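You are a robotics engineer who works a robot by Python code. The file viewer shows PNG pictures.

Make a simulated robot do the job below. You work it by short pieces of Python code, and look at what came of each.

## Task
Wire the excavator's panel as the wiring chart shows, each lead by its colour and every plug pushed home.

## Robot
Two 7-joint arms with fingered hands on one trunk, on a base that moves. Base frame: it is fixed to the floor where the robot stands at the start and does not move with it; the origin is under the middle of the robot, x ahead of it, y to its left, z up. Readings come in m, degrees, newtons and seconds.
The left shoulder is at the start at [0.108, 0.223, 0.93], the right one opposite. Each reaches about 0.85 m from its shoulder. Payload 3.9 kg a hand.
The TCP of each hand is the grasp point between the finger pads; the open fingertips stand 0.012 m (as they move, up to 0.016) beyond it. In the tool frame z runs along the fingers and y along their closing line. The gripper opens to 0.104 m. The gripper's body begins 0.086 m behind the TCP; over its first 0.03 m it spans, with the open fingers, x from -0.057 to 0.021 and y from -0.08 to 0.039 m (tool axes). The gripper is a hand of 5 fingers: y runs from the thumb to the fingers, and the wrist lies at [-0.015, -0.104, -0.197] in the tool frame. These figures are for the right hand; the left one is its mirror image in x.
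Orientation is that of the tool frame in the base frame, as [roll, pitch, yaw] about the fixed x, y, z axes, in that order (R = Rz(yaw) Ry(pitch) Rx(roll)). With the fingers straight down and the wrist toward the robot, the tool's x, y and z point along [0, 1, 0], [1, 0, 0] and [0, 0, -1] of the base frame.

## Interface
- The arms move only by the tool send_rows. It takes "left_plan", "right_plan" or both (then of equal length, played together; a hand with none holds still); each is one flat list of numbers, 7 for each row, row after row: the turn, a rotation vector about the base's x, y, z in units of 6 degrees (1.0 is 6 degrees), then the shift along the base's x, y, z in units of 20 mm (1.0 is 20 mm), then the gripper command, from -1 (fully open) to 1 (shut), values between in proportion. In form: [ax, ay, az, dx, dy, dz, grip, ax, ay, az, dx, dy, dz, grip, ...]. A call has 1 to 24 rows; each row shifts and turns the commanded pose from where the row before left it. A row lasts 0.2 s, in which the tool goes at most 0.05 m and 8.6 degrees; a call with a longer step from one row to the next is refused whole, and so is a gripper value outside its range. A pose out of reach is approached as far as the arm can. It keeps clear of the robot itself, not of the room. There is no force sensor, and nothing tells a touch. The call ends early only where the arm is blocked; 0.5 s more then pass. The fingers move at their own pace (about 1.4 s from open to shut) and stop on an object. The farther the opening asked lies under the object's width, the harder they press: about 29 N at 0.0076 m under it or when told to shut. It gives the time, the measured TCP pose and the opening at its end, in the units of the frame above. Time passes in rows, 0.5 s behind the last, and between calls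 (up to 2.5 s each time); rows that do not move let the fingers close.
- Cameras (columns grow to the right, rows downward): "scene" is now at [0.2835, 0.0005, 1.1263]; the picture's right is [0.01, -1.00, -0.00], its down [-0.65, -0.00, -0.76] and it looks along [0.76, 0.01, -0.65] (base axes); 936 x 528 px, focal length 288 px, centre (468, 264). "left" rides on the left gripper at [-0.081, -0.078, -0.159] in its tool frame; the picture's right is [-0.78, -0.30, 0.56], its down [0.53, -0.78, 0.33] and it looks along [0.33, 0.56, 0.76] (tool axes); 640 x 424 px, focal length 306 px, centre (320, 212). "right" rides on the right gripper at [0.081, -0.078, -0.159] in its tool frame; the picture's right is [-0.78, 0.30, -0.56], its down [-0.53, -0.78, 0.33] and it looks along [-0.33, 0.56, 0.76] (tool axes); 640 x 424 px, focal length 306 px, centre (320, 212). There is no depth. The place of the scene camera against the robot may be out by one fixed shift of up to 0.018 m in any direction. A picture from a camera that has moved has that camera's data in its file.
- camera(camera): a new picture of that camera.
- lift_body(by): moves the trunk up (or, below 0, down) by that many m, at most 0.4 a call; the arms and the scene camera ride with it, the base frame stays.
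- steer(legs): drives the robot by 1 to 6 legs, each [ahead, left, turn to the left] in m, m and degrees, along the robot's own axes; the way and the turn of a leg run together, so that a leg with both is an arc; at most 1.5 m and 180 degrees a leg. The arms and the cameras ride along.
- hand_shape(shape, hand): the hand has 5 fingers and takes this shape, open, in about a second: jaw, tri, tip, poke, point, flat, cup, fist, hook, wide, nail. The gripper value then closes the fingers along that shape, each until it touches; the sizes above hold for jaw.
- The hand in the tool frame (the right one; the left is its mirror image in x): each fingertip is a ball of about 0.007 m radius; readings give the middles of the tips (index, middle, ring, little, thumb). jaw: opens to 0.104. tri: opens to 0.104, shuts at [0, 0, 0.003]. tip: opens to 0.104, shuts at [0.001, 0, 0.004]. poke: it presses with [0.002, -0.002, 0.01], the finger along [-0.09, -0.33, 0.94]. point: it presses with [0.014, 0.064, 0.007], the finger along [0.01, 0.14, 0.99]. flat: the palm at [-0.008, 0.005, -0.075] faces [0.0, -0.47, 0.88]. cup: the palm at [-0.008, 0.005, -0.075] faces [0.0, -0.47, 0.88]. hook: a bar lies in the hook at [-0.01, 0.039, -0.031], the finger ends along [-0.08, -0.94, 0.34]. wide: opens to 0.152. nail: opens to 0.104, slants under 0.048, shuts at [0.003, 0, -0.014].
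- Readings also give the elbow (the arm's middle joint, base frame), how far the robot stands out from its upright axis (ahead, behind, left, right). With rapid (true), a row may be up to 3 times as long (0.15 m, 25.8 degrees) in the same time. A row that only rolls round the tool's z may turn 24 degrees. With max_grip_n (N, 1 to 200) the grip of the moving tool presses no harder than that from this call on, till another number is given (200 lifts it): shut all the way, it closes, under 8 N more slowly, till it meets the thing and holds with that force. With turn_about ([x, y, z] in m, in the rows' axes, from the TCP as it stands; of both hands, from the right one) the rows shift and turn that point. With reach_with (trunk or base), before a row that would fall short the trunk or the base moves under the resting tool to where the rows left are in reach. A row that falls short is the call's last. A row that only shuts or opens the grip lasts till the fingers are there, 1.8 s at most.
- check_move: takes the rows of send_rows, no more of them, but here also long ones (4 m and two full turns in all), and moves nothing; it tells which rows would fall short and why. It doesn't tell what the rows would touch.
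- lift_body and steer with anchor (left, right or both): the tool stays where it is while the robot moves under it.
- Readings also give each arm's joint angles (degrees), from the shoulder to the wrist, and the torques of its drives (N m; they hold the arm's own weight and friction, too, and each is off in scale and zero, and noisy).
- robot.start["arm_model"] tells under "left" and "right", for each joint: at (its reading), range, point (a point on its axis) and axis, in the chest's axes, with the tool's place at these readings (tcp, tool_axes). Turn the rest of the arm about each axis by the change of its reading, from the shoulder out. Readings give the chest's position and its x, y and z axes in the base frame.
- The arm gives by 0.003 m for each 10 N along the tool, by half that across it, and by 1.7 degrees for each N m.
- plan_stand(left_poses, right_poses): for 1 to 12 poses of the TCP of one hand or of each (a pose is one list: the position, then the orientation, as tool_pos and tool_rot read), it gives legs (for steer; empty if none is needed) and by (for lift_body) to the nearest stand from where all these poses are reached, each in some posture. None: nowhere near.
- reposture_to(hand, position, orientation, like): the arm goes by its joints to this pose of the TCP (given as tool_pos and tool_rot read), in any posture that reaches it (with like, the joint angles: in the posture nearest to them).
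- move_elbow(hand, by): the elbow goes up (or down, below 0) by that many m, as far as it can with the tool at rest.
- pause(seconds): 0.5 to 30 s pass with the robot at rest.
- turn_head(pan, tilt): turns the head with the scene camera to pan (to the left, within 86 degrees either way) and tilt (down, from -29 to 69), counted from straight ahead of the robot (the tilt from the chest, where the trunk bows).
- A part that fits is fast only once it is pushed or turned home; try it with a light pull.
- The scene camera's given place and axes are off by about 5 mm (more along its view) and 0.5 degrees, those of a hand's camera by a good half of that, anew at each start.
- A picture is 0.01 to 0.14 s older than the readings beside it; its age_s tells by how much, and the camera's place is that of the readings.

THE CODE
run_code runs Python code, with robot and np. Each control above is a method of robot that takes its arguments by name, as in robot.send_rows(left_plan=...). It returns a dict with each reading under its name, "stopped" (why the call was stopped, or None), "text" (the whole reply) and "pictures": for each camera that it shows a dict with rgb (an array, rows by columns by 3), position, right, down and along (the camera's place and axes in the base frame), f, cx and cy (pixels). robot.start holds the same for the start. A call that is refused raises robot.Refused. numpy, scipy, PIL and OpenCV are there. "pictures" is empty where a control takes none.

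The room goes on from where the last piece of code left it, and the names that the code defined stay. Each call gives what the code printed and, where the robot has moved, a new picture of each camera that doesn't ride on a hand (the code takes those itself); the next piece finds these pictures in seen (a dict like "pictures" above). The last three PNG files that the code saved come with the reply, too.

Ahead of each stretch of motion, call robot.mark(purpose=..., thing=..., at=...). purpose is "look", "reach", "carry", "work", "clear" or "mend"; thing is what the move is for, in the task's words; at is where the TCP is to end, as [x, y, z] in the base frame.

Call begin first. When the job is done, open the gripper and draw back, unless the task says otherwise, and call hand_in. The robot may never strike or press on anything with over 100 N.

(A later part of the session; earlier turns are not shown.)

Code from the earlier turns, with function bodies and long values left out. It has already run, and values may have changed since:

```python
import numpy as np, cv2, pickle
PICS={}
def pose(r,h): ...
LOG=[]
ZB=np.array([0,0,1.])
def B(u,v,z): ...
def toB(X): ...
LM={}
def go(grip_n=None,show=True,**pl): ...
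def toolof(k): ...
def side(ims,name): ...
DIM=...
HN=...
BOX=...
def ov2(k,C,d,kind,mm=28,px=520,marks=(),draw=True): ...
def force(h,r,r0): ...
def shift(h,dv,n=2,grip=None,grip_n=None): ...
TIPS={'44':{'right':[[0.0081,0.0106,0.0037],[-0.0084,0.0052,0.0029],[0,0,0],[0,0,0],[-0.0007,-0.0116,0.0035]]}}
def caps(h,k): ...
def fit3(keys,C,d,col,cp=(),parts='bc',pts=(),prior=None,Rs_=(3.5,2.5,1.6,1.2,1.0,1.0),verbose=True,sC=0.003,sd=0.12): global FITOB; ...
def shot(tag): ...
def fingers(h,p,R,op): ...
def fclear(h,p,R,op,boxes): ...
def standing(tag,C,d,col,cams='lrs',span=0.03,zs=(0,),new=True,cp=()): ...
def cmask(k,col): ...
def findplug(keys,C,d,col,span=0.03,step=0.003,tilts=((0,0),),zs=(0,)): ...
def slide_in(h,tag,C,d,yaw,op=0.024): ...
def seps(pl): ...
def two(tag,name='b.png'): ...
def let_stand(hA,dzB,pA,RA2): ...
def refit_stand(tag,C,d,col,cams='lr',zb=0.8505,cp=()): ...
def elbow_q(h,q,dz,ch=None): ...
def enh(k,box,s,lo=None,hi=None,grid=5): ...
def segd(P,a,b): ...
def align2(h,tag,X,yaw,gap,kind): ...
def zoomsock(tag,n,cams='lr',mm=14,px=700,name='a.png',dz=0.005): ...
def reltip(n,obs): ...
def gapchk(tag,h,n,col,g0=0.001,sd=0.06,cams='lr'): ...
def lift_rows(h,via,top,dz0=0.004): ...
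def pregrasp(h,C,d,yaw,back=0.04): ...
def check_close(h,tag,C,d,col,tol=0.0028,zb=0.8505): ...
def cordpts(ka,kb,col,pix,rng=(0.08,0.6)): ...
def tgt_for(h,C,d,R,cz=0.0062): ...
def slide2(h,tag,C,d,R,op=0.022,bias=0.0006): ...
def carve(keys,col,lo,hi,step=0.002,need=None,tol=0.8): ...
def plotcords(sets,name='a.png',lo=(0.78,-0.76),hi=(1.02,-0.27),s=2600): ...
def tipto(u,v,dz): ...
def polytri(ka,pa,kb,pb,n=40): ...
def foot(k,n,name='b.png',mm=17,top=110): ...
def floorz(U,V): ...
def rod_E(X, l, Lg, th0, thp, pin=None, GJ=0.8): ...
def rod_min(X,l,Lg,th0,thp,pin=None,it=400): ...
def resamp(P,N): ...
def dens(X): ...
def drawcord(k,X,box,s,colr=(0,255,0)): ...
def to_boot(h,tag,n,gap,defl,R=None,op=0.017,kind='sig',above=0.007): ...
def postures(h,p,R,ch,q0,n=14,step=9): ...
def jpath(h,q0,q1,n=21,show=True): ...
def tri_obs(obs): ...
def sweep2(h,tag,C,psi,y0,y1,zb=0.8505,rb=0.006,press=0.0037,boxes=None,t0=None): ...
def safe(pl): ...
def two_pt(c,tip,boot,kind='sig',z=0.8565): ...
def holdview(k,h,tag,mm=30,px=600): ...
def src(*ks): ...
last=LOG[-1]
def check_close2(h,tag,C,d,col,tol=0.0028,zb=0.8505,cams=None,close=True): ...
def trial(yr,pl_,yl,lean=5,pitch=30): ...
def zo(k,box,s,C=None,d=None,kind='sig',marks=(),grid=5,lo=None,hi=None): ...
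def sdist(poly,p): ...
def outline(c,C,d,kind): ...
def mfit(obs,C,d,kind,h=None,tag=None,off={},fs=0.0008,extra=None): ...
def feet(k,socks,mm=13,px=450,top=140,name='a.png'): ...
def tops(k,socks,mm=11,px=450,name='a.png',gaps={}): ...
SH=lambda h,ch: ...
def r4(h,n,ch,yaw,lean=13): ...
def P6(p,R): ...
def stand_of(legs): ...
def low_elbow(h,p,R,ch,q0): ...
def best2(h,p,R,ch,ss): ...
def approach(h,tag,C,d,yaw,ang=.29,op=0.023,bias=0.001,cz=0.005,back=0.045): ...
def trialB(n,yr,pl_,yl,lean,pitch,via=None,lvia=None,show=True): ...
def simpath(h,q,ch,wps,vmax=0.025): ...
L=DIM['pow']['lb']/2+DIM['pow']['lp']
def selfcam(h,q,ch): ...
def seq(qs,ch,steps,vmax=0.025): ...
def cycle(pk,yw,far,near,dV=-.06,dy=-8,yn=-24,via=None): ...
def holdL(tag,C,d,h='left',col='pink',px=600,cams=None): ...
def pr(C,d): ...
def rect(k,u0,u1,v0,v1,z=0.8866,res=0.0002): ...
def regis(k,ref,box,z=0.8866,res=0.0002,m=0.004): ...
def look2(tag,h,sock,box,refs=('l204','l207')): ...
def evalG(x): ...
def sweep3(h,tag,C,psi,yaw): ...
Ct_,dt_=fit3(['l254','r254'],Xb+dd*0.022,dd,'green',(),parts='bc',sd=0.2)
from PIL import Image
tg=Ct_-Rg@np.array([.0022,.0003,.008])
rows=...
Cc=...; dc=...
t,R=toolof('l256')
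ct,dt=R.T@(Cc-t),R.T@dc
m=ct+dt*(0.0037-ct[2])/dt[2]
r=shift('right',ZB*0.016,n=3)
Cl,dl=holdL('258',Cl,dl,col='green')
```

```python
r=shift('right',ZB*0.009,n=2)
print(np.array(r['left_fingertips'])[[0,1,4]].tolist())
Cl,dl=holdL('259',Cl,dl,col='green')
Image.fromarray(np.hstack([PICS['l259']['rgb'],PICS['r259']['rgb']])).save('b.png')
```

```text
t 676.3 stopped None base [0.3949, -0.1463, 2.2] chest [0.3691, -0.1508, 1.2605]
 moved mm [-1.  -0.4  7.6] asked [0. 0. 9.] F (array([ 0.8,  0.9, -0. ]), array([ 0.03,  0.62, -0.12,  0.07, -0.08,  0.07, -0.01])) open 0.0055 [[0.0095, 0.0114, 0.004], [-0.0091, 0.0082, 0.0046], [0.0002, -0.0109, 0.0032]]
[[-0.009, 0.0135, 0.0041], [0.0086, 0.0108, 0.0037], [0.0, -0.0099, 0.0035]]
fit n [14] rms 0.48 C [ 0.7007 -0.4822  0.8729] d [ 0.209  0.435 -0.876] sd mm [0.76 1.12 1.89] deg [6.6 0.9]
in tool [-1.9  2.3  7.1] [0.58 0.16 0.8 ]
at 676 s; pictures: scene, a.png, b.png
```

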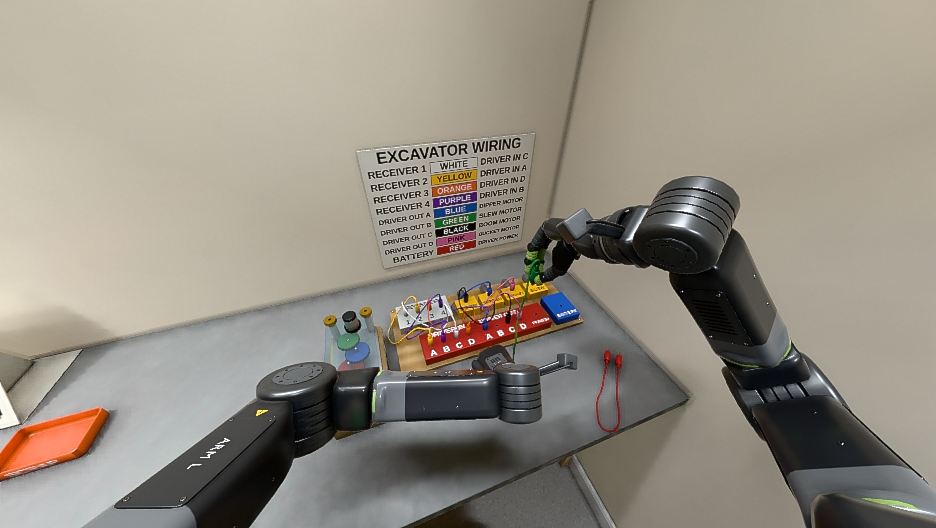

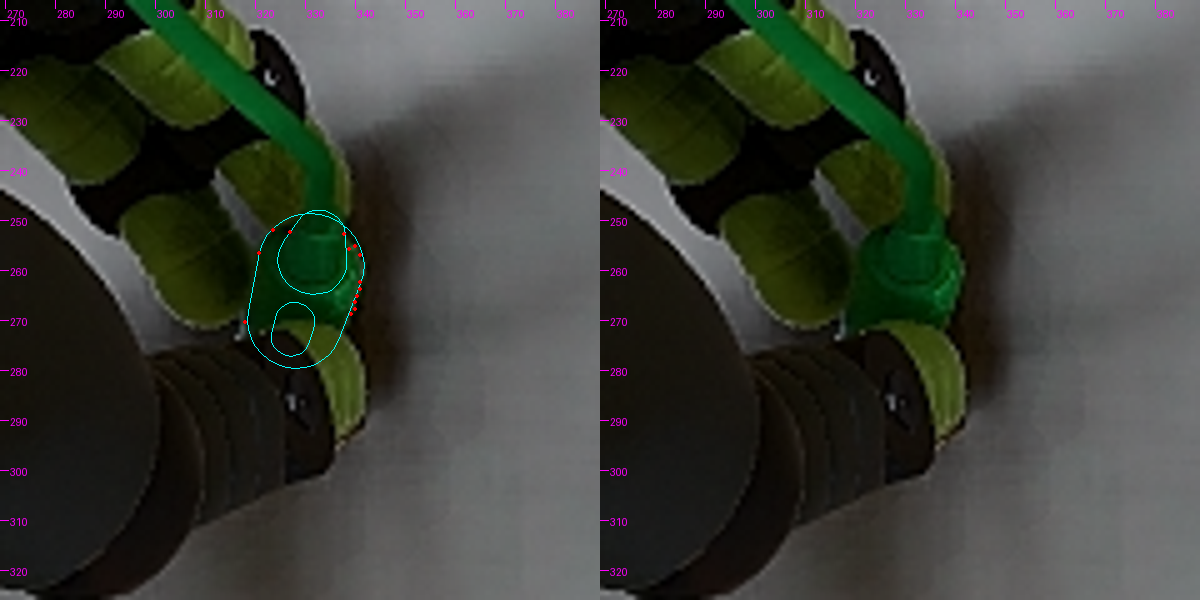

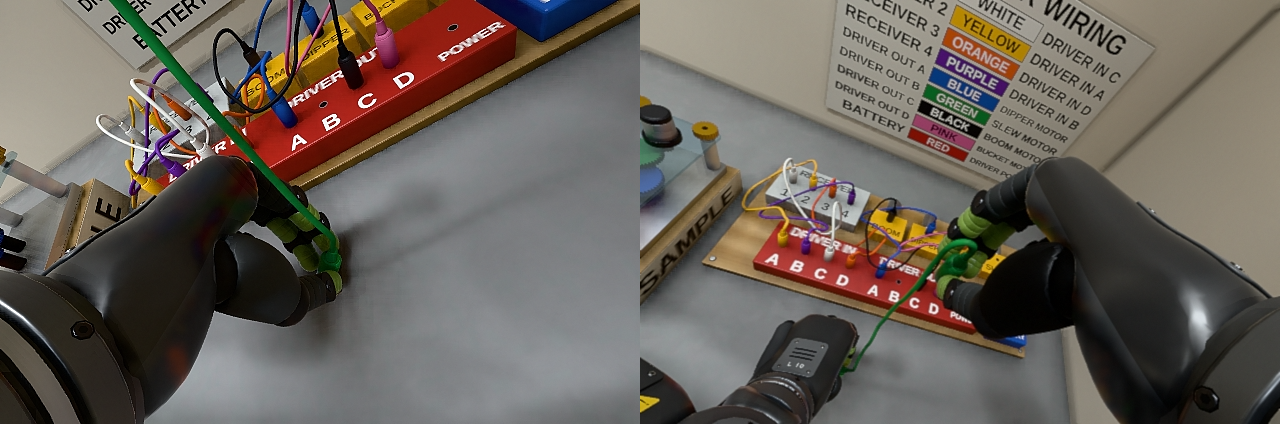

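```python
ks=[k for k in PICS if k[0]=='l' and k[1:4].isdigit() and 220<=int(k[1:4])<=240]
for k in ks:
    st=PICS[k]['state']; 
    print(k,toB(np.array(st['left_tool_pos'])).round(3),toB(np.array(st['right_tool_pos'])).round(3),st['left_opening'],np.linalg.norm(np.array(st['left_tool_pos'])-st['right_tool_pos']).round(4))
for k in ['l257','l258','l259']:
    st=PICS[k]['state']; 
    print(k,toB(np.array(st['left_tool_pos'])).round(3),toB(np.array(st['right_tool_pos'])).round(3),st['left_opening'],np.linalg.norm(np.array(st['left_tool_pos'])-st['right_tool_pos']).round(4))
```

```text
Traceback (most recent call last):
  File "code514", line 4, in <module>
    print(k,toB(np.array(st['left_tool_pos'])).round(3),toB(np.array(st['right_tool_pos'])).round(3),st['left_opening'],np.linalg.norm(np.array(st['left_tool_pos'])-st['right_tool_pos']).round(4))
                         ~~^^^^^^^^^^^^^^^^^
KeyError: 'left_tool_pos'
at 676 s; pictures: none, as the robot has not moved
```

```python
print(PICS['l259']['state'].keys())
for k in ks+['l257','l258','l259']:
    try:
        a=toolof(k)[0]; b=toolof('r'+k[1:])[0]
        print(k,toB(a).round(3),toB(b).round(3),np.linalg.norm(a-b).round(4),np.array(TIPS.get(k[1:],{}).get('left',np.zeros((5,3))))[[0,1,4],1])
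    except Exception as e: print(k,e)
```

```text
dict_keys(['stopped', 'taken'])
l220 [ 0.711 -0.436  0.894] [ 0.7   -0.543  1.18 ] 0.3057 [0. 0. 0.]
l221 [ 0.712 -0.516  0.895] [ 0.7   -0.543  1.18 ] 0.2867 [ 0.0197  0.0199 -0.0212]
l222 [ 0.71  -0.515  0.893] [ 0.7   -0.543  1.18 ] 0.2883 [ 0.0099  0.0112 -0.0132]
l223 [ 0.709 -0.516  0.876] [ 0.7   -0.543  1.18 ] 0.3046 [ 0.0099  0.0112 -0.0132]
l224 [ 0.71  -0.516  0.877] [ 0.699 -0.543  1.19 ] 0.315 [ 0.0087  0.0114 -0.011 ]
l225 [ 0.71  -0.516  0.877] [ 0.699 -0.543  1.193] 0.3182 [ 0.0079  0.0099 -0.0124]
l226 [ 0.77  -0.494  0.946] [ 0.935 -0.62   0.925] 0.2087 [ 0.005   0.0109 -0.0105]
l227 [ 0.77  -0.494  0.946] [ 0.935 -0.624  0.918] 0.2115 [ 0.005   0.0109 -0.0105]
l228 [ 0.769 -0.494  0.946] [ 0.935 -0.624  0.913] 0.2128 [ 0.005   0.0109 -0.0105]
l229 [ 0.768 -0.494  0.947] [ 0.934 -0.623  0.904] 0.2148 [ 0.005   0.0109 -0.0105]
l230 [ 0.77  -0.494  0.946] [ 0.934 -0.624  0.904] 0.213 [ 0.005   0.0109 -0.0105]
l231 [ 0.77  -0.494  0.946] [ 0.939 -0.625  0.924] 0.2148 [ 0.005   0.0109 -0.0105]
l232 [ 0.831 -0.59   0.924] [ 0.754 -0.742  0.914] 0.1707 [ 0.005   0.0109 -0.0098]
l233 [ 0.831 -0.593  0.909] [ 0.754 -0.743  0.914] 0.1683 [ 0.005   0.0109 -0.0098]
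l234 [ 0.83  -0.591  0.907] [ 0.754 -0.743  0.914] 0.1702 [ 0.005   0.0109 -0.0094]
l235 [ 0.83  -0.592  0.902] [ 0.753 -0.743  0.915] 0.1692 [ 0.0051  0.0109 -0.0085]
l236 [ 0.833 -0.588  0.925] [ 0.754 -0.743  0.914] 0.1739 [ 0.0181  0.0178 -0.0191]
l237 [ 0.836 -0.589  0.929] [ 0.754 -0.743  0.914] 0.1755 [0. 0. 0.]
l238 [ 0.833 -0.589  0.92 ] [ 0.752 -0.742  0.915] 0.1733 [0. 0. 0.]
l239 [ 0.833 -0.587  0.92 ] [ 0.752 -0.742  0.915] 0.1746 [0. 0. 0.]
l257 [ 0.698 -0.479  0.879] [ 0.703 -0.519  1.144] 0.2673 [ 0.0135  0.0108 -0.0099]
l258 [ 0.698 -0.479  0.879] [ 0.703 -0.52   1.159] 0.2827 [ 0.0135  0.0108 -0.0099]
l259 [ 0.698 -0.479  0.879] [ 0.702 -0.52   1.168] 0.2917 [ 0.0135  0.0108 -0.0099]
at 676 s; pictures: none, as the robot has not moved
```

```python
ims=[Image.fromarray(PICS[k]['rgb']).crop((270,190,380,310)).resize((330,360),Image.BICUBIC) for k in ['l222','l223','l224','l225','l259']]
side(ims,'a.png')
ims=[Image.fromarray(PICS[k]['rgb']).crop((180,200,400,400)).resize((440,400),Image.BICUBIC) for k in ['r223','r224','r225','r259']]
side(ims,'b.png')
```

```text
at 676 s; pictures: a.png, b.png
```

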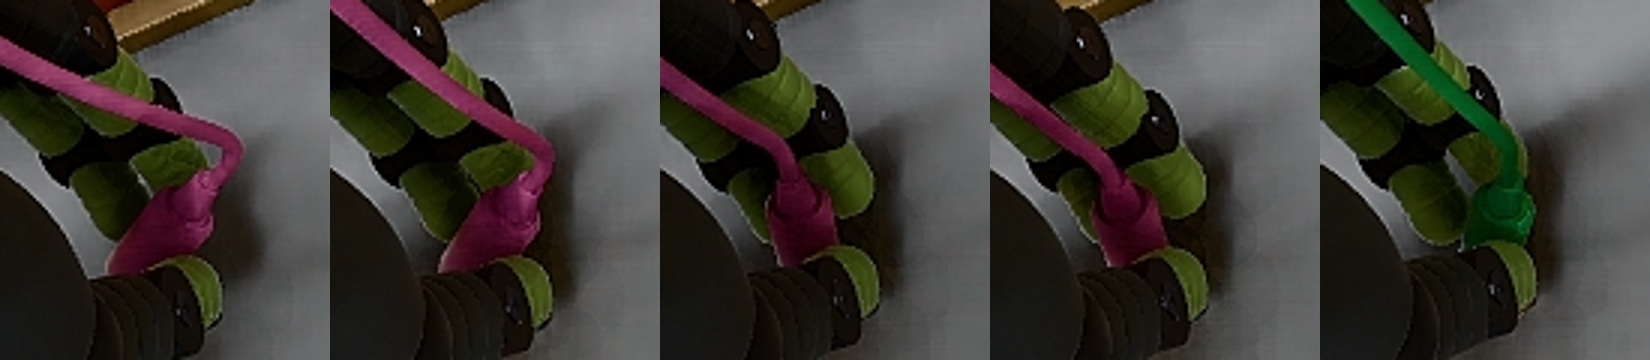

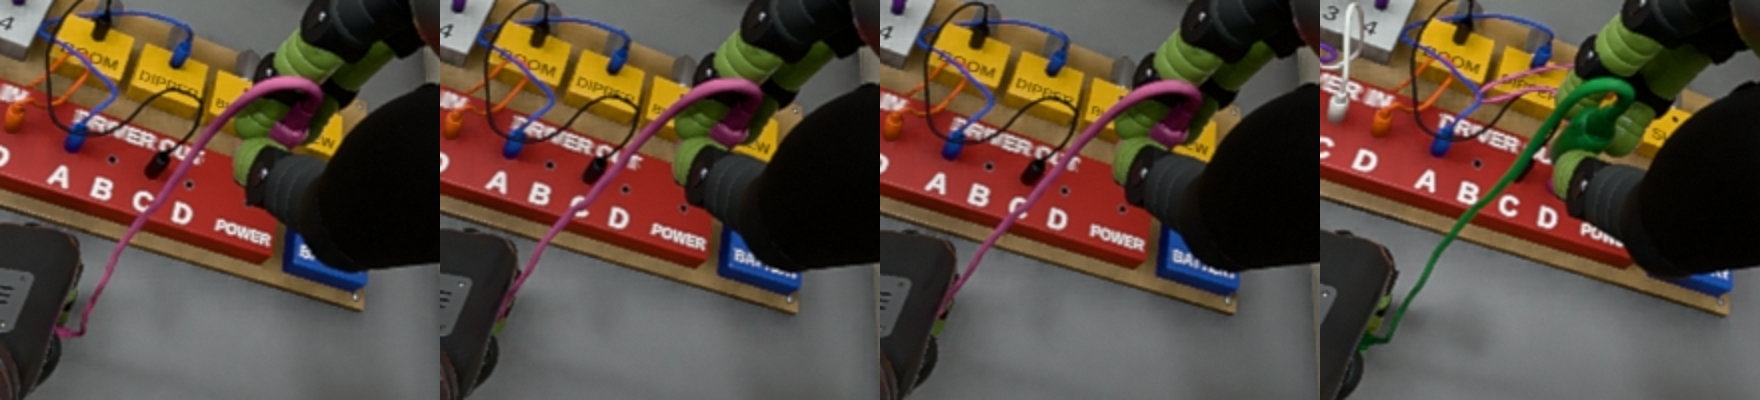

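```python
r=shift('right',ZB*0.007,n=2)
print(np.array(r['left_fingertips'])[[0,1,4]].tolist())
Cl,dl=holdL('260',Cl,dl,col='green')
ims=[Image.fromarray(PICS[k]['rgb']).crop((180,200,400,400)).resize((550,500),Image.BICUBIC) for k in ['r257','r259','r260']]
side(ims,'b.png')
```

```text
t 677.0 stopped None base [0.3949, -0.1463, 2.2] chest [0.3691, -0.1508, 1.2605]
 moved mm [ 1.5 -1.2  9.8] asked [0. 0. 7.] F (array([-1.7, -0. , -0.7]), array([ 0.57, -0.24,  0.31, -0.49,  0.  ,  0.04, -0.07])) open 0.0055 [[0.0095, 0.0114, 0.004], [-0.0091, 0.0082, 0.0046], [0.0, -0.0103, 0.004]]
[[-0.009, 0.0135, 0.0041], [0.0086, 0.0108, 0.0037], [0.0, -0.0099, 0.0035]]
fit n [14] rms 0.37 C [ 0.7006 -0.4826  0.8736] d [ 0.212  0.372 -0.904] sd mm [0.75 1.1  2.14] deg [6.3 1.7]
in tool [-2.5  2.4  7.1] [0.53 0.16 0.84]
at 677 s; pictures: scene, a.png, b.png
```

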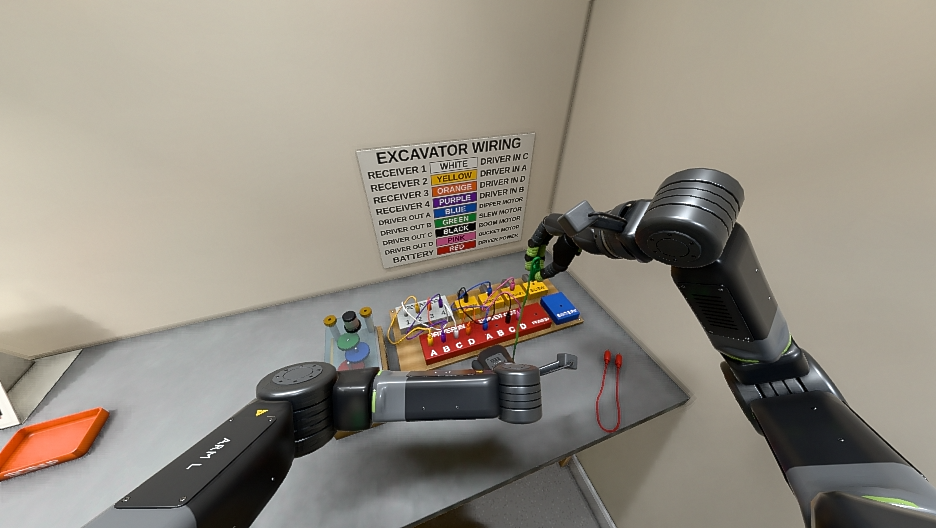

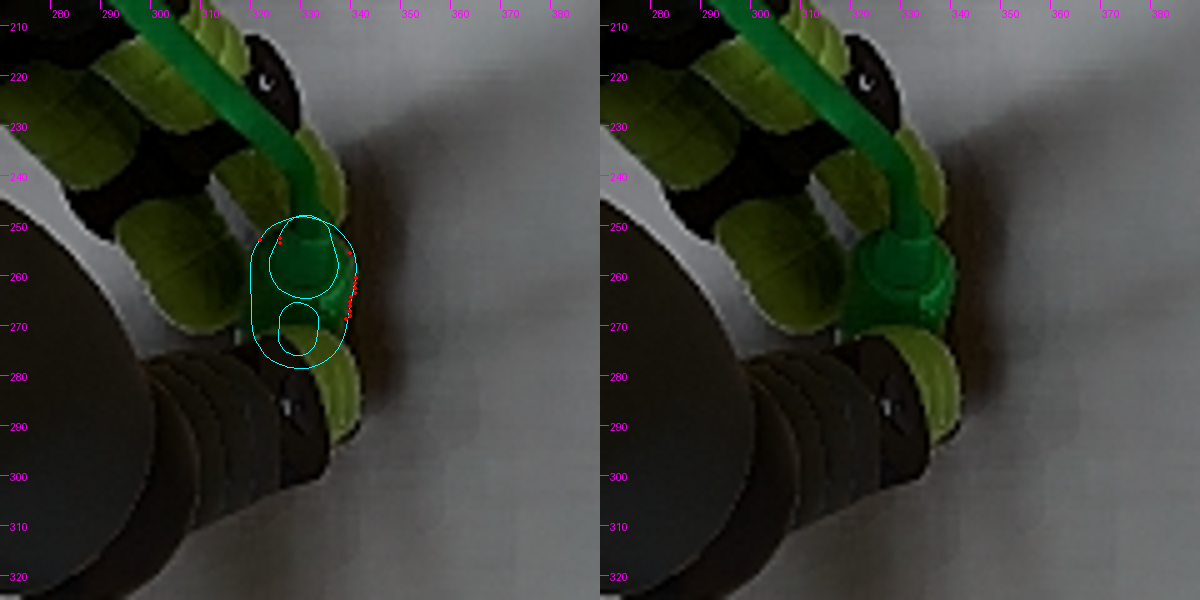

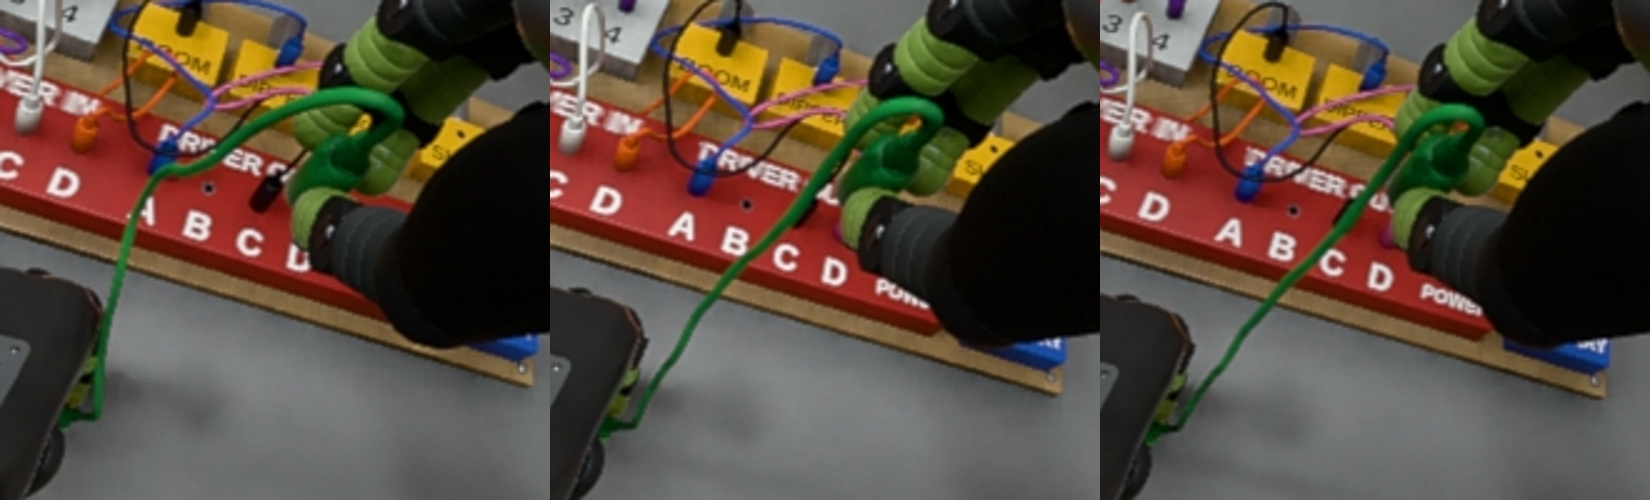

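```python
r=shift('right',ZB*0.005,n=2)
print(np.array(r['left_fingertips'])[[0,1,4]].tolist())
Cl,dl=holdL('261',Cl,dl,col='green')
ims=[Image.fromarray(PICS[k]['rgb']).crop((180,200,400,400)).resize((550,500),Image.BICUBIC) for k in ['r257','r260','r261']]
side(ims,'b.png')
```

```text
t 677.9 stopped None base [0.3949, -0.1463, 2.2] chest [0.3691, -0.1507, 1.2605]
 moved mm [-0.1  1.5  3.2] asked [0. 0. 5.] F (array([-1.8, -1.5,  0.3]), array([ 0.23, -0.76, -0.52, -0.05, -0.14,  0.03,  0.05])) open 0.0055 [[0.0095, 0.0114, 0.004], [-0.0091, 0.0082, 0.0046], [0.0, -0.0103, 0.004]]
[[-0.009, 0.0135, 0.0041], [0.0092, 0.0101, 0.0038], [0.0, -0.0099, 0.0035]]
fit n [14] rms 0.39 C [ 0.7003 -0.4823  0.8738] d [ 0.175  0.409 -0.896] sd mm [0.82 1.16 2.22] deg [7.7 1.9]
in tool [-2.3  2.3  7.2] [0.56 0.12 0.82]
at 679 s; pictures: scene, a.png, b.png
```

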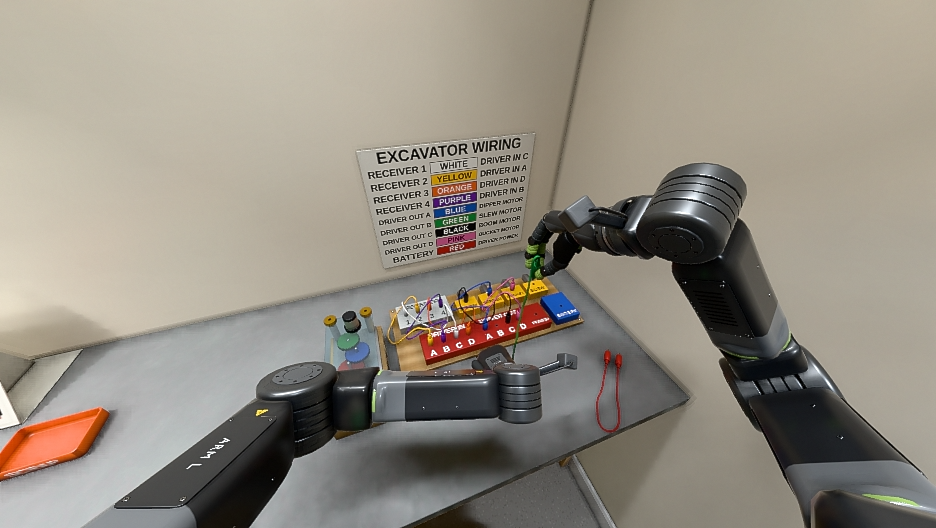

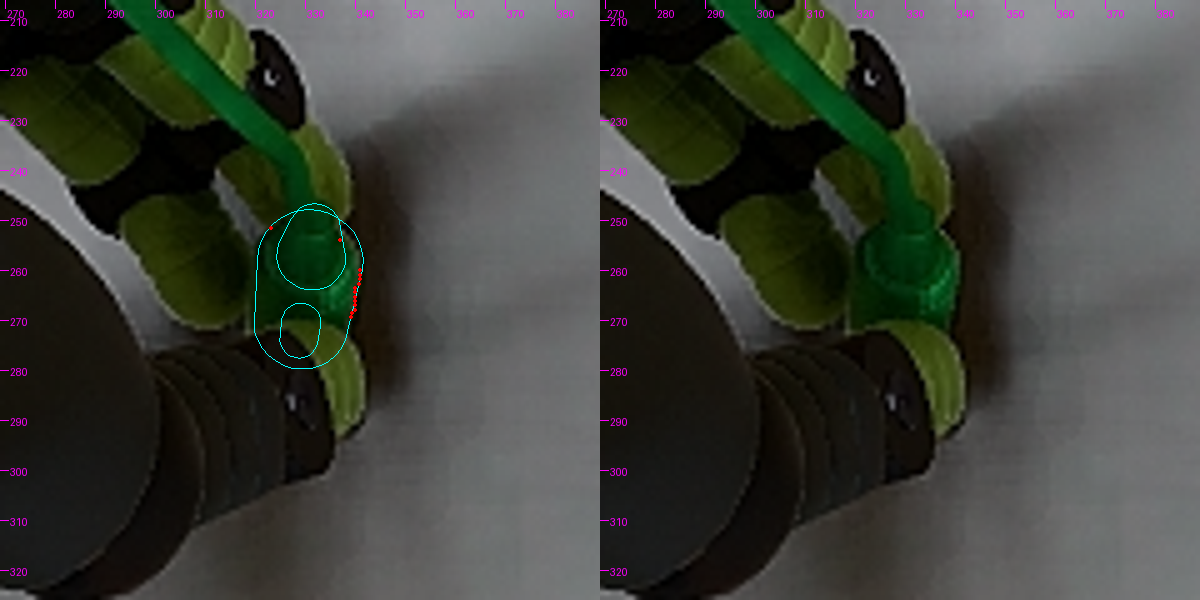

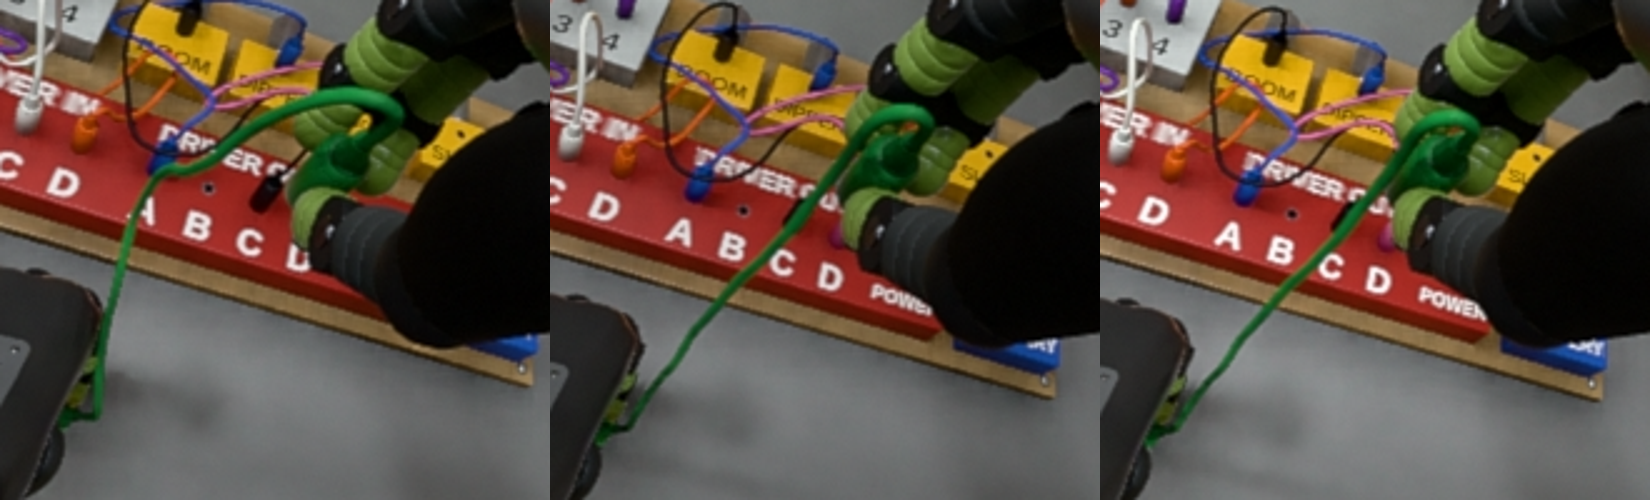

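```python
r=shift('right',ZB*0.005,n=2)
print(np.array(r['left_fingertips'])[[0,1,4]].tolist())
Cl,dl=holdL('262',Cl,dl,col='green')
ims=[Image.fromarray(PICS[k]['rgb']).crop((180,200,400,400)).resize((550,500),Image.BICUBIC) for k in ['r257','r261','r262']]
side(ims,'b.png')
```

```text
t 679.9 stopped None base [0.3949, -0.1463, 2.2] chest [0.369, -0.1508, 1.2603]
 moved mm [0. 0. 6.] asked [0. 0. 5.] F (array([-0.5,  0.2,  0. ]), array([-0.55, -0.13,  0.75, -0.12, -0.03,  0.14,  0.02])) open 0.0055 [[0.0095, 0.0114, 0.004], [-0.0091, 0.0082, 0.0046], [0.0, -0.0103, 0.004]]
[[-0.009, 0.0135, 0.0041], [0.0092, 0.0101, 0.0038], [-0.0002, -0.011, 0.0031]]
fit n [15] rms 0.71 C [ 0.6997 -0.483   0.8744] d [ 0.151  0.408 -0.901] sd mm [0.77 1.14 2.17] deg [7.4 1.7]
in tool [-2.9  1.5  6.6] [0.56 0.1  0.82]
at 681 s; pictures: scene, a.png, b.png
```

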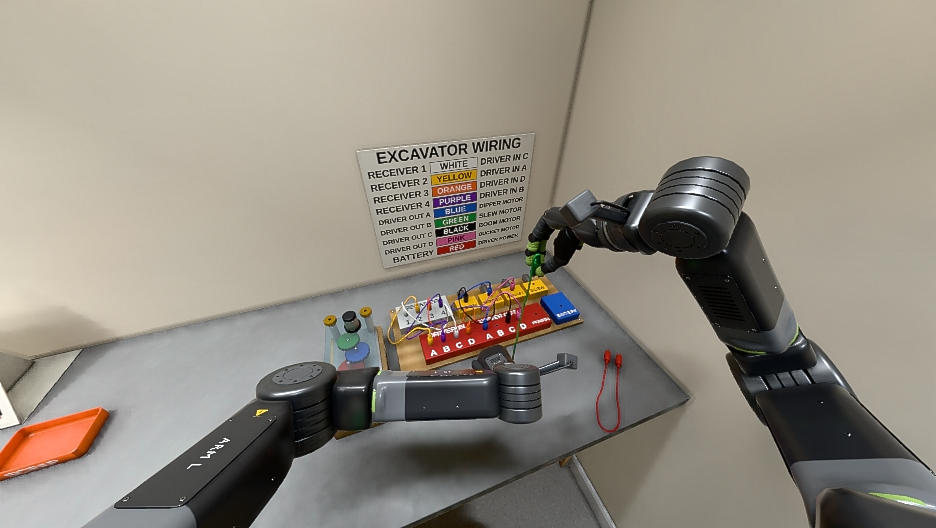

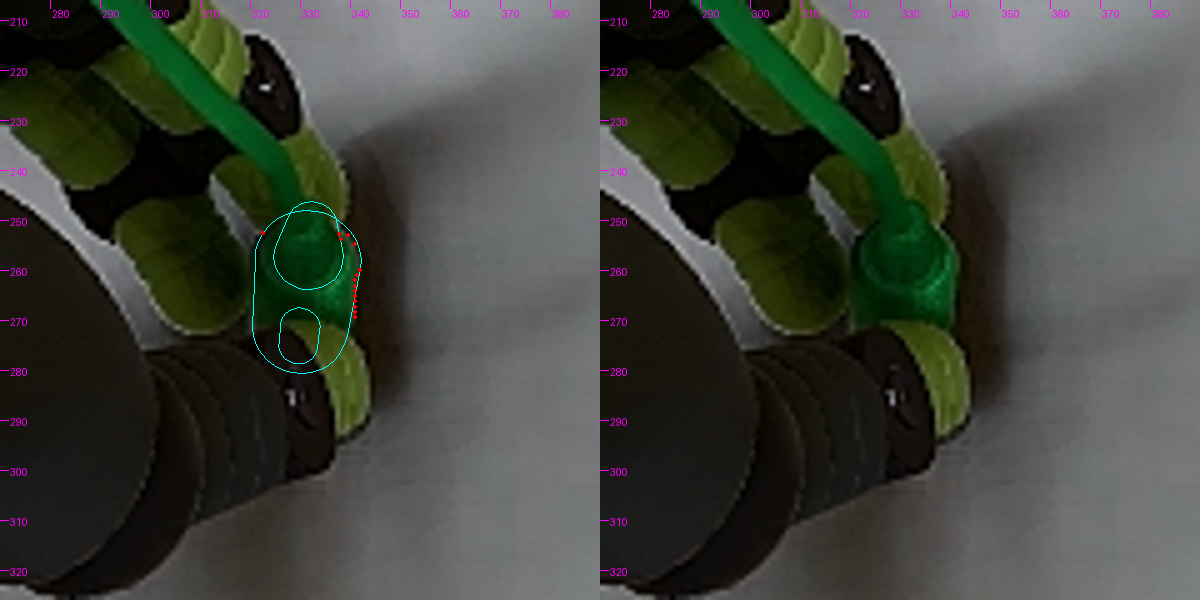

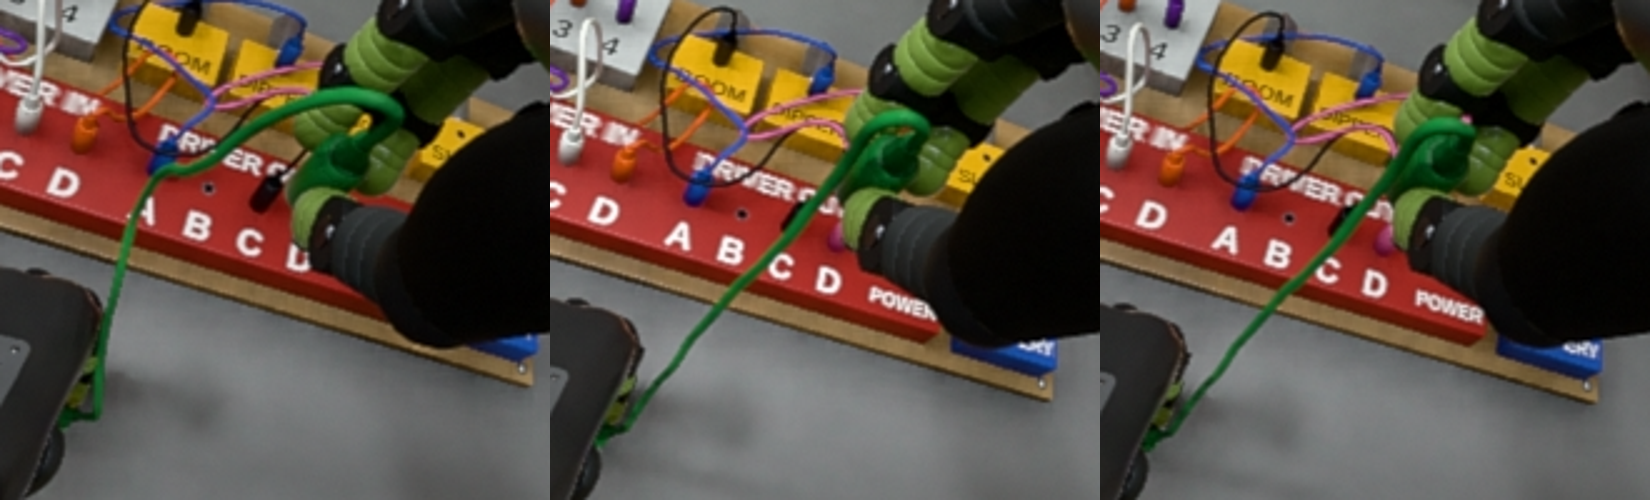

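```python
for i in range(-6,0):
    print(LOG[i]['t'],force('left',LOG[i],LOG[-6])[0],force('right',LOG[i],LOG[-6])[0],LOG[i]['left_tool_pos'])
print(DIM['pow'],L)
for n in ['OA','OB','OC','OD','ID','PW','BT','Slew','Bucket']:
    if n in LM: print(n,toB(LM[n]).round(4))
print(list(BOX.keys()))
print(HN)
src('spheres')
```

```text
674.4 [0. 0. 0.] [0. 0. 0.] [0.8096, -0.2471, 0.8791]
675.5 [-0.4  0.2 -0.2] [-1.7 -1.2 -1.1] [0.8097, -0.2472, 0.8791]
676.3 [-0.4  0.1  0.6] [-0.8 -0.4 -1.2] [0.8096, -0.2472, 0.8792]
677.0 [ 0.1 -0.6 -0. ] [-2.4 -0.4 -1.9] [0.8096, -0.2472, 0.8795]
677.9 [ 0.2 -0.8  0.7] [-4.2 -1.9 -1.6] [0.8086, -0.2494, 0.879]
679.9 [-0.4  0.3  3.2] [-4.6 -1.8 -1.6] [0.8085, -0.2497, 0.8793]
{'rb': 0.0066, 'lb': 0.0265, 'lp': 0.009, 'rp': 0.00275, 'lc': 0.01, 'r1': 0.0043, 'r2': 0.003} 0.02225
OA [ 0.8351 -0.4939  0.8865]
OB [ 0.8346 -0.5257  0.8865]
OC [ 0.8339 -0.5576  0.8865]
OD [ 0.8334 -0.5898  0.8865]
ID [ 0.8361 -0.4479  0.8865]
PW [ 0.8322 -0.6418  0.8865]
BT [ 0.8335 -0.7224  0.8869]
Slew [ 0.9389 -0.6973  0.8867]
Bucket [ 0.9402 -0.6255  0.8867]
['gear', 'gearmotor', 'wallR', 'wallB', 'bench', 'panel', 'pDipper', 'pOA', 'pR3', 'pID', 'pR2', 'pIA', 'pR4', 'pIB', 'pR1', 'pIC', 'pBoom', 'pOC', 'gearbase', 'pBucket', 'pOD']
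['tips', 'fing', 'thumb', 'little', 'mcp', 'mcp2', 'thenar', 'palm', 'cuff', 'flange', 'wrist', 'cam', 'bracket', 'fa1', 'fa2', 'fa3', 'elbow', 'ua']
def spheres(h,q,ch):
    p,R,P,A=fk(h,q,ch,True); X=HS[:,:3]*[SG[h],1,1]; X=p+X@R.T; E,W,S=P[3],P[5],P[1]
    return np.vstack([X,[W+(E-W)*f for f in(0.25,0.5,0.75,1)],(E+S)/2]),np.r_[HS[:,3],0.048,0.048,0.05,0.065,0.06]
at 681 s; pictures: none, as the robot has not moved
```

```python
r=shift('right',ZB*0.0035,n=1)
print(np.array(r['left_fingertips'])[[0,1,4]].tolist(), force('left',r,LOG[-7])[0])
Cl,dl=holdL('263',Cl,dl,col='green')
ims=[Image.fromarray(PICS[k]['rgb']).crop((180,200,400,400)).resize((550,500),Image.BICUBIC) for k in ['r257','r262','r263']]
side(ims,'b.png')
```

```text
t 681.1 stopped None base [0.3949, -0.1463, 2.2] chest [0.369, -0.1508, 1.2603]
 moved mm [-0.1 -0.1  3.1] asked [0.  0.  3.5] F (array([-0.5, -0. , -0.1]), array([ 0.46,  0.01, -0.28, -0.25,  0.11, -0.1 ,  0.03])) open 0.0055 [[0.0095, 0.0114, 0.004], [-0.0091, 0.0082, 0.0046], [0.0, -0.0103, 0.004]]
[[-0.008, 0.0141, 0.0036], [0.0092, 0.0101, 0.0038], [-0.0009, -0.0102, 0.002]] [-0.  -0.1  1.6]
fit n [17] rms 0.46 C [ 0.7005 -0.4834  0.8752] d [ 0.326  0.27  -0.906] sd mm [0.86 0.87 2.15] deg [3.  1.6]
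in tool [-3.7  2.7  6. ] [0.43 0.27 0.86]
at 682 s; pictures: scene, a.png, b.png
```

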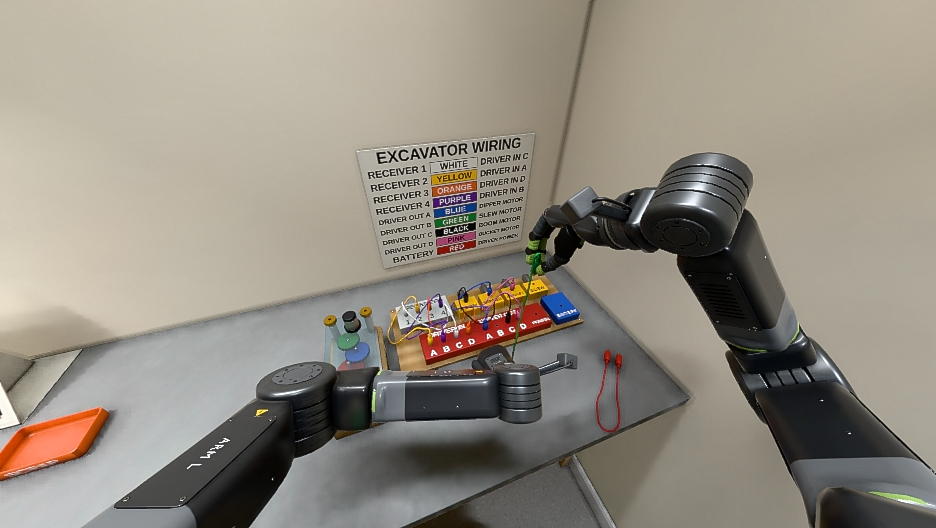

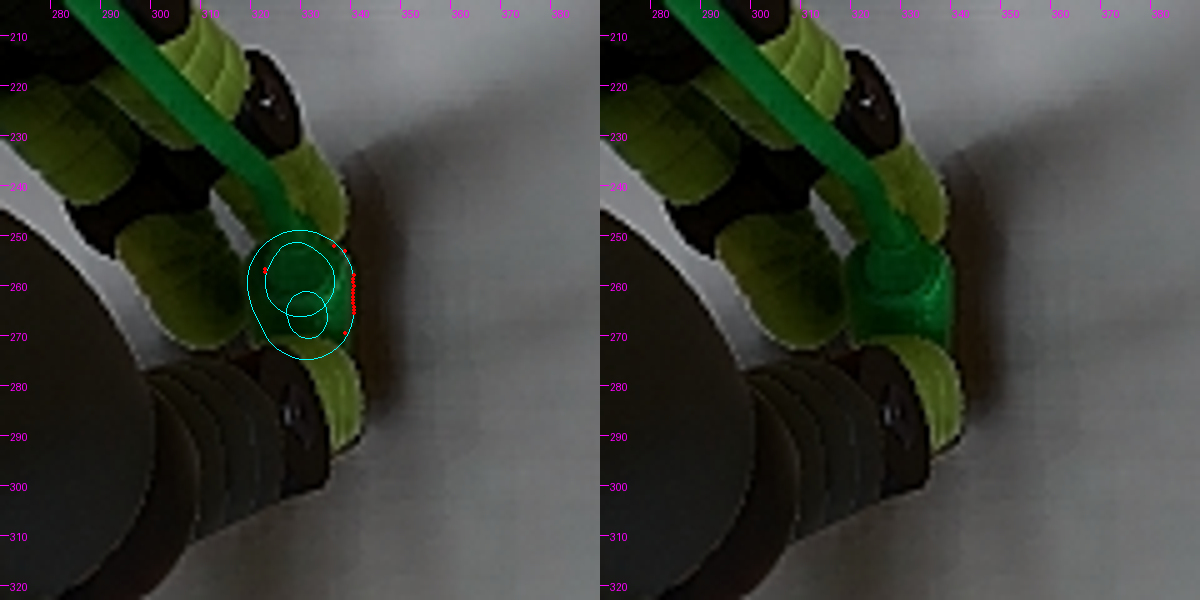

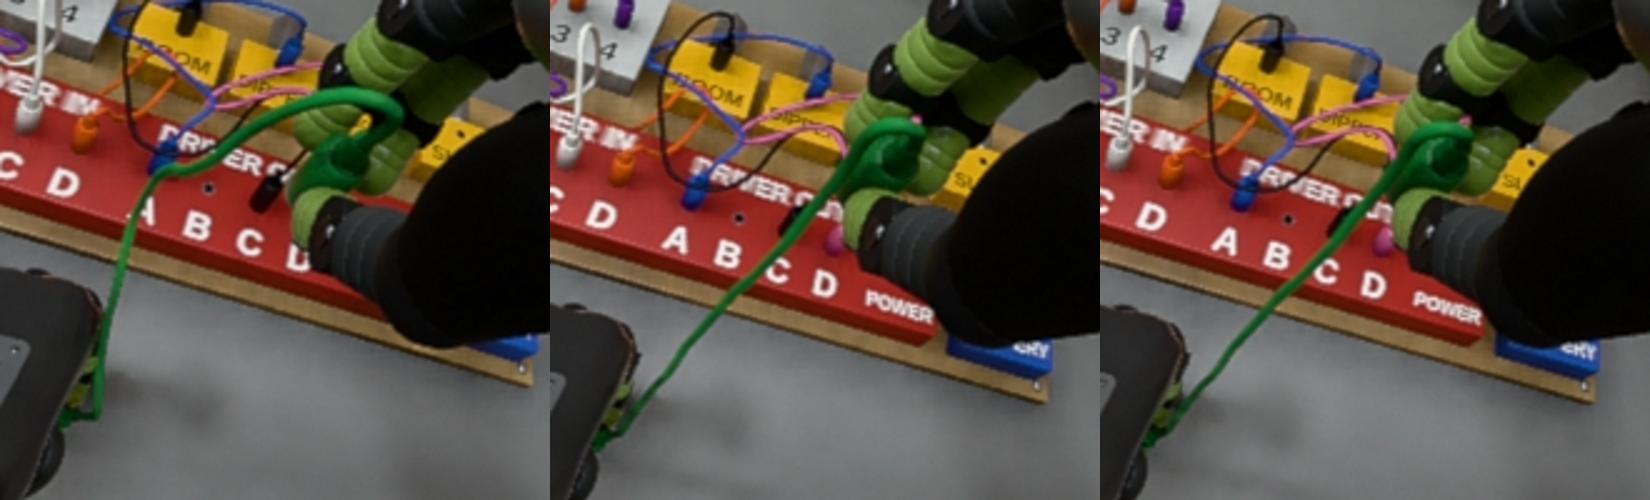

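```python
dv=B(0,0.03,0.005); rows=np.zeros((3,7)); rows[:,3:6]=dv/0.02/3; rows[:,6]=1
if safe({'right':rows}):
    r=shift('right',dv,n=3)
    print(np.array(r['left_fingertips'])[[0,1,4]].tolist(), force('left',r,LOG[-8])[0])
    t,R=toolof('l263'); Cl,dl=holdL('264',t+R@np.array([-.003,.0015,.006]),R@np.array([.52,0.03,.85]),col='green')
    ims=[Image.fromarray(PICS[k]['rgb']).crop((180,200,400,400)).resize((550,500),Image.BICUBIC) for k in ['r257','r263','r264']]
    side(ims,'b.png')
```

```text
safe
t 683.3 stopped None base [0.3949, -0.1463, 2.2] chest [0.3692, -0.1486, 1.26]
 moved mm [-1.1 30.7  5.4] asked [ 0. 30.  5.] F (array([ 1. ,  0.5, -0.4]), array([-0.27,  0.15,  0.48,  0.27, -0.1 ,  0.  ,  0.03])) open 0.0052 [[0.0095, 0.0114, 0.004], [-0.0091, 0.0082, 0.0046], [0.0, -0.0103, 0.004]]
[[-0.008, 0.0141, 0.0036], [0.009, 0.0089, 0.0041], [-0.0006, -0.0103, 0.0029]] [-0.1  0.9  2.5]
fit n [17] rms 0.41 C [ 0.7003 -0.4824  0.873 ] d [ 0.098  0.283 -0.954] sd mm [0.6  0.63 2.04] deg [4.2 3.4]
in tool [-2.2  1.8  8. ] [0.45 0.04 0.89]
at 684 s; pictures: scene, a.png, b.png
```

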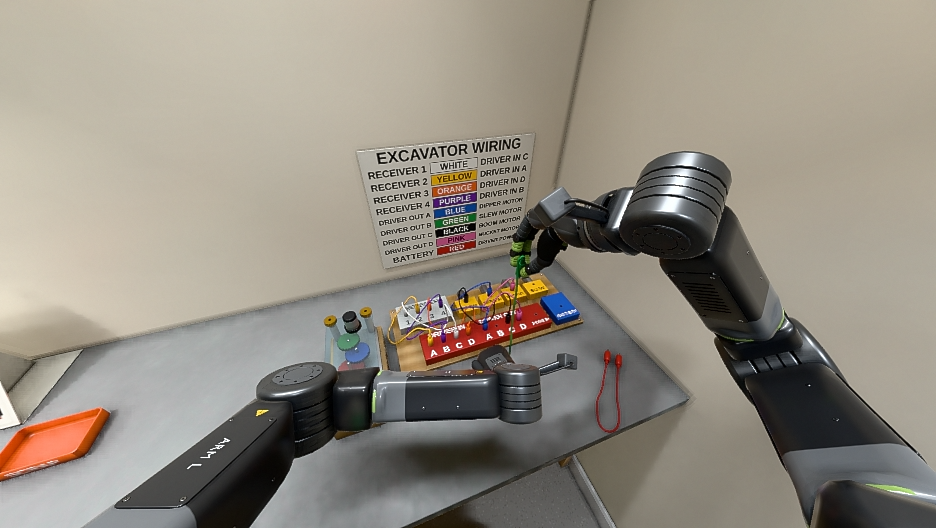

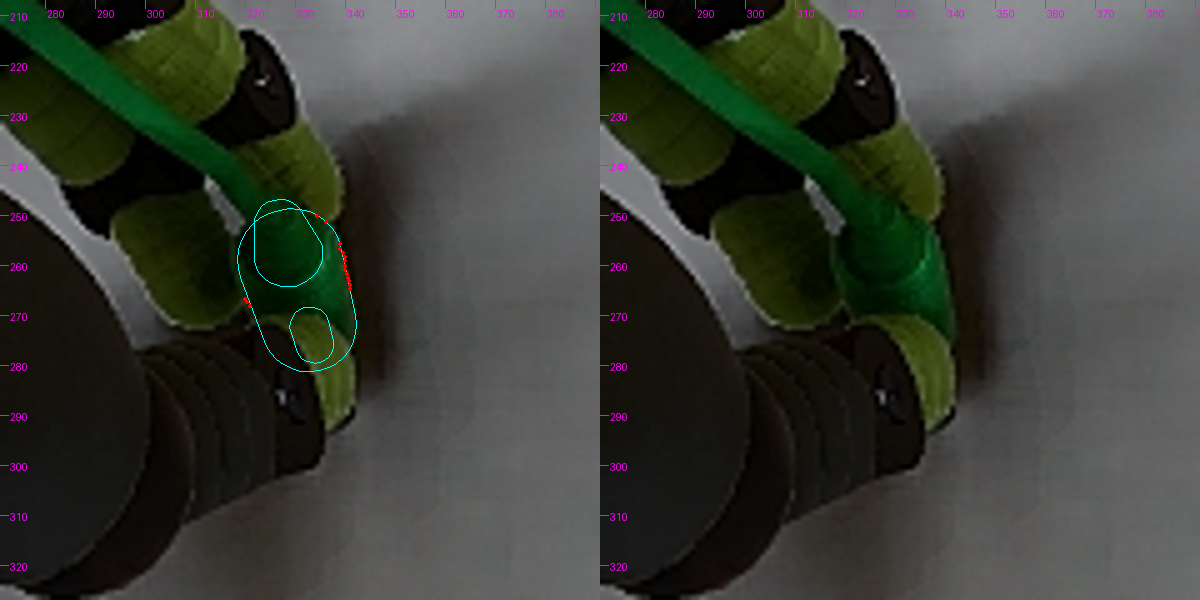

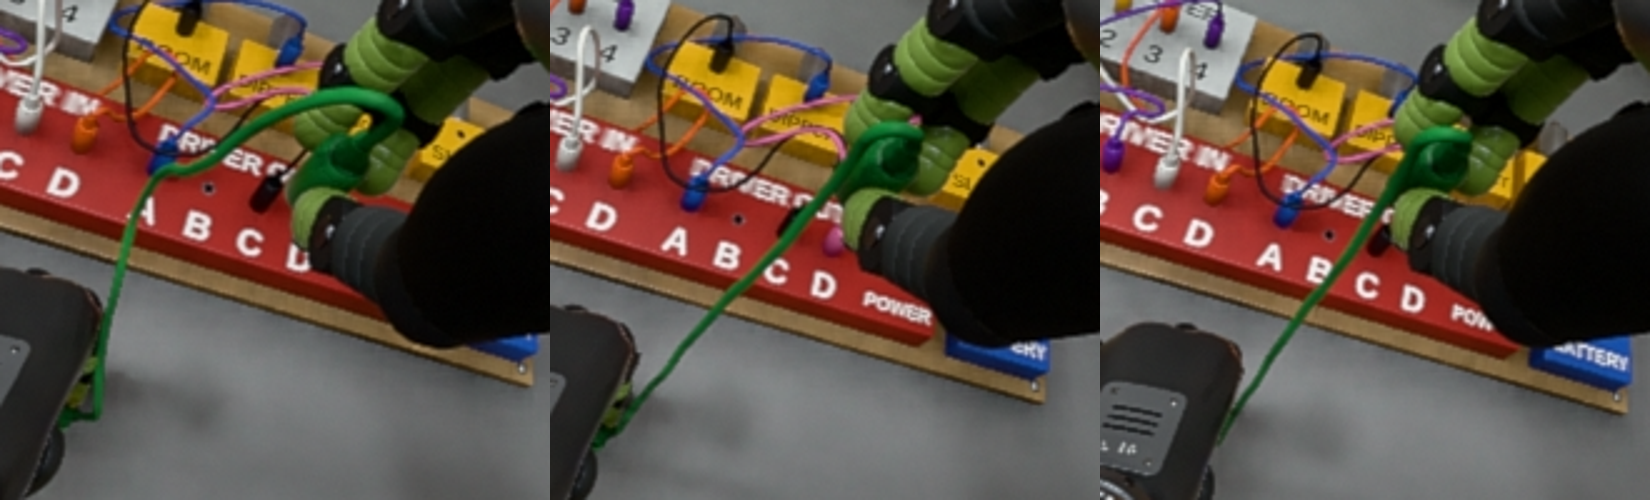

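```python
r=shift('right',ZB*0.0025,n=1)
print(np.array(r['left_fingertips'])[[0,1,4]].tolist(), force('left',r,LOG[-9])[0])
r=go(grip_n=9,left=np.array([[0,0,0,0,0,0,1.0]])); print(np.array(r['left_fingertips'])[[0,1,4]].tolist())
Cl,dl=holdL('265',Cl,dl,col='green')
t,R=toolof('r265'); Cr,dr_=t+R@np.array([0,.001,.007]),R@np.array([-.35,-.07,.93])
side([ov2('r265',Cr,dr_,'pow',mm=40,px=600),ov2('r265',Cr,dr_,'pow',mm=40,px=600,draw=False),ov2('s265',Cr,dr_,'pow',mm=40,px=600)],'b.png')
```

```text
t 684.2 stopped None base [0.3949, -0.1463, 2.2] chest [0.3688, -0.1503, 1.2586]
 moved mm [ 0.8 -0.9  2.4] asked [0.  0.  2.5] F (array([-2.1, -1. , -0.8]), array([ 0.94, -0.56, -0.19, -0.44, -0.03,  0.12,  0.  ])) open 0.0052 [[0.0095, 0.0114, 0.004], [-0.0091, 0.0082, 0.0046], [0.0, -0.0103, 0.004]]
[[-0.008, 0.0141, 0.0036], [0.0083, 0.0097, 0.0037], [-0.0006, -0.0103, 0.0029]] [ 0.7 -1.5  0.7]
t 685.0 stopped None base [0.3949, -0.1463, 2.2] chest [0.3688, -0.1503, 1.2587]
  left [0.8085, -0.2494, 0.8793] [176.7, 10.1, 107.0] open 0.0058 q [56.8, 0.2, -92.3, 92.8, 15.4, -94.0, 110.7] elbow [0.6742, 0.0682, 1.0778]
[[-0.0089, 0.0128, 0.005], [0.0093, 0.0092, 0.0038], [0.0008, -0.0097, 0.0035]]
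fit n [15] rms 0.58 C [ 0.7006 -0.4829  0.8729] d [ 0.114  0.214 -0.97 ] sd mm [0.64 0.55 1.81] deg [2.8 2.8]
in tool [-2.8  2.2  8.2] [0.38 0.06 0.92]
at 685 s; pictures: scene, a.png, b.png
```

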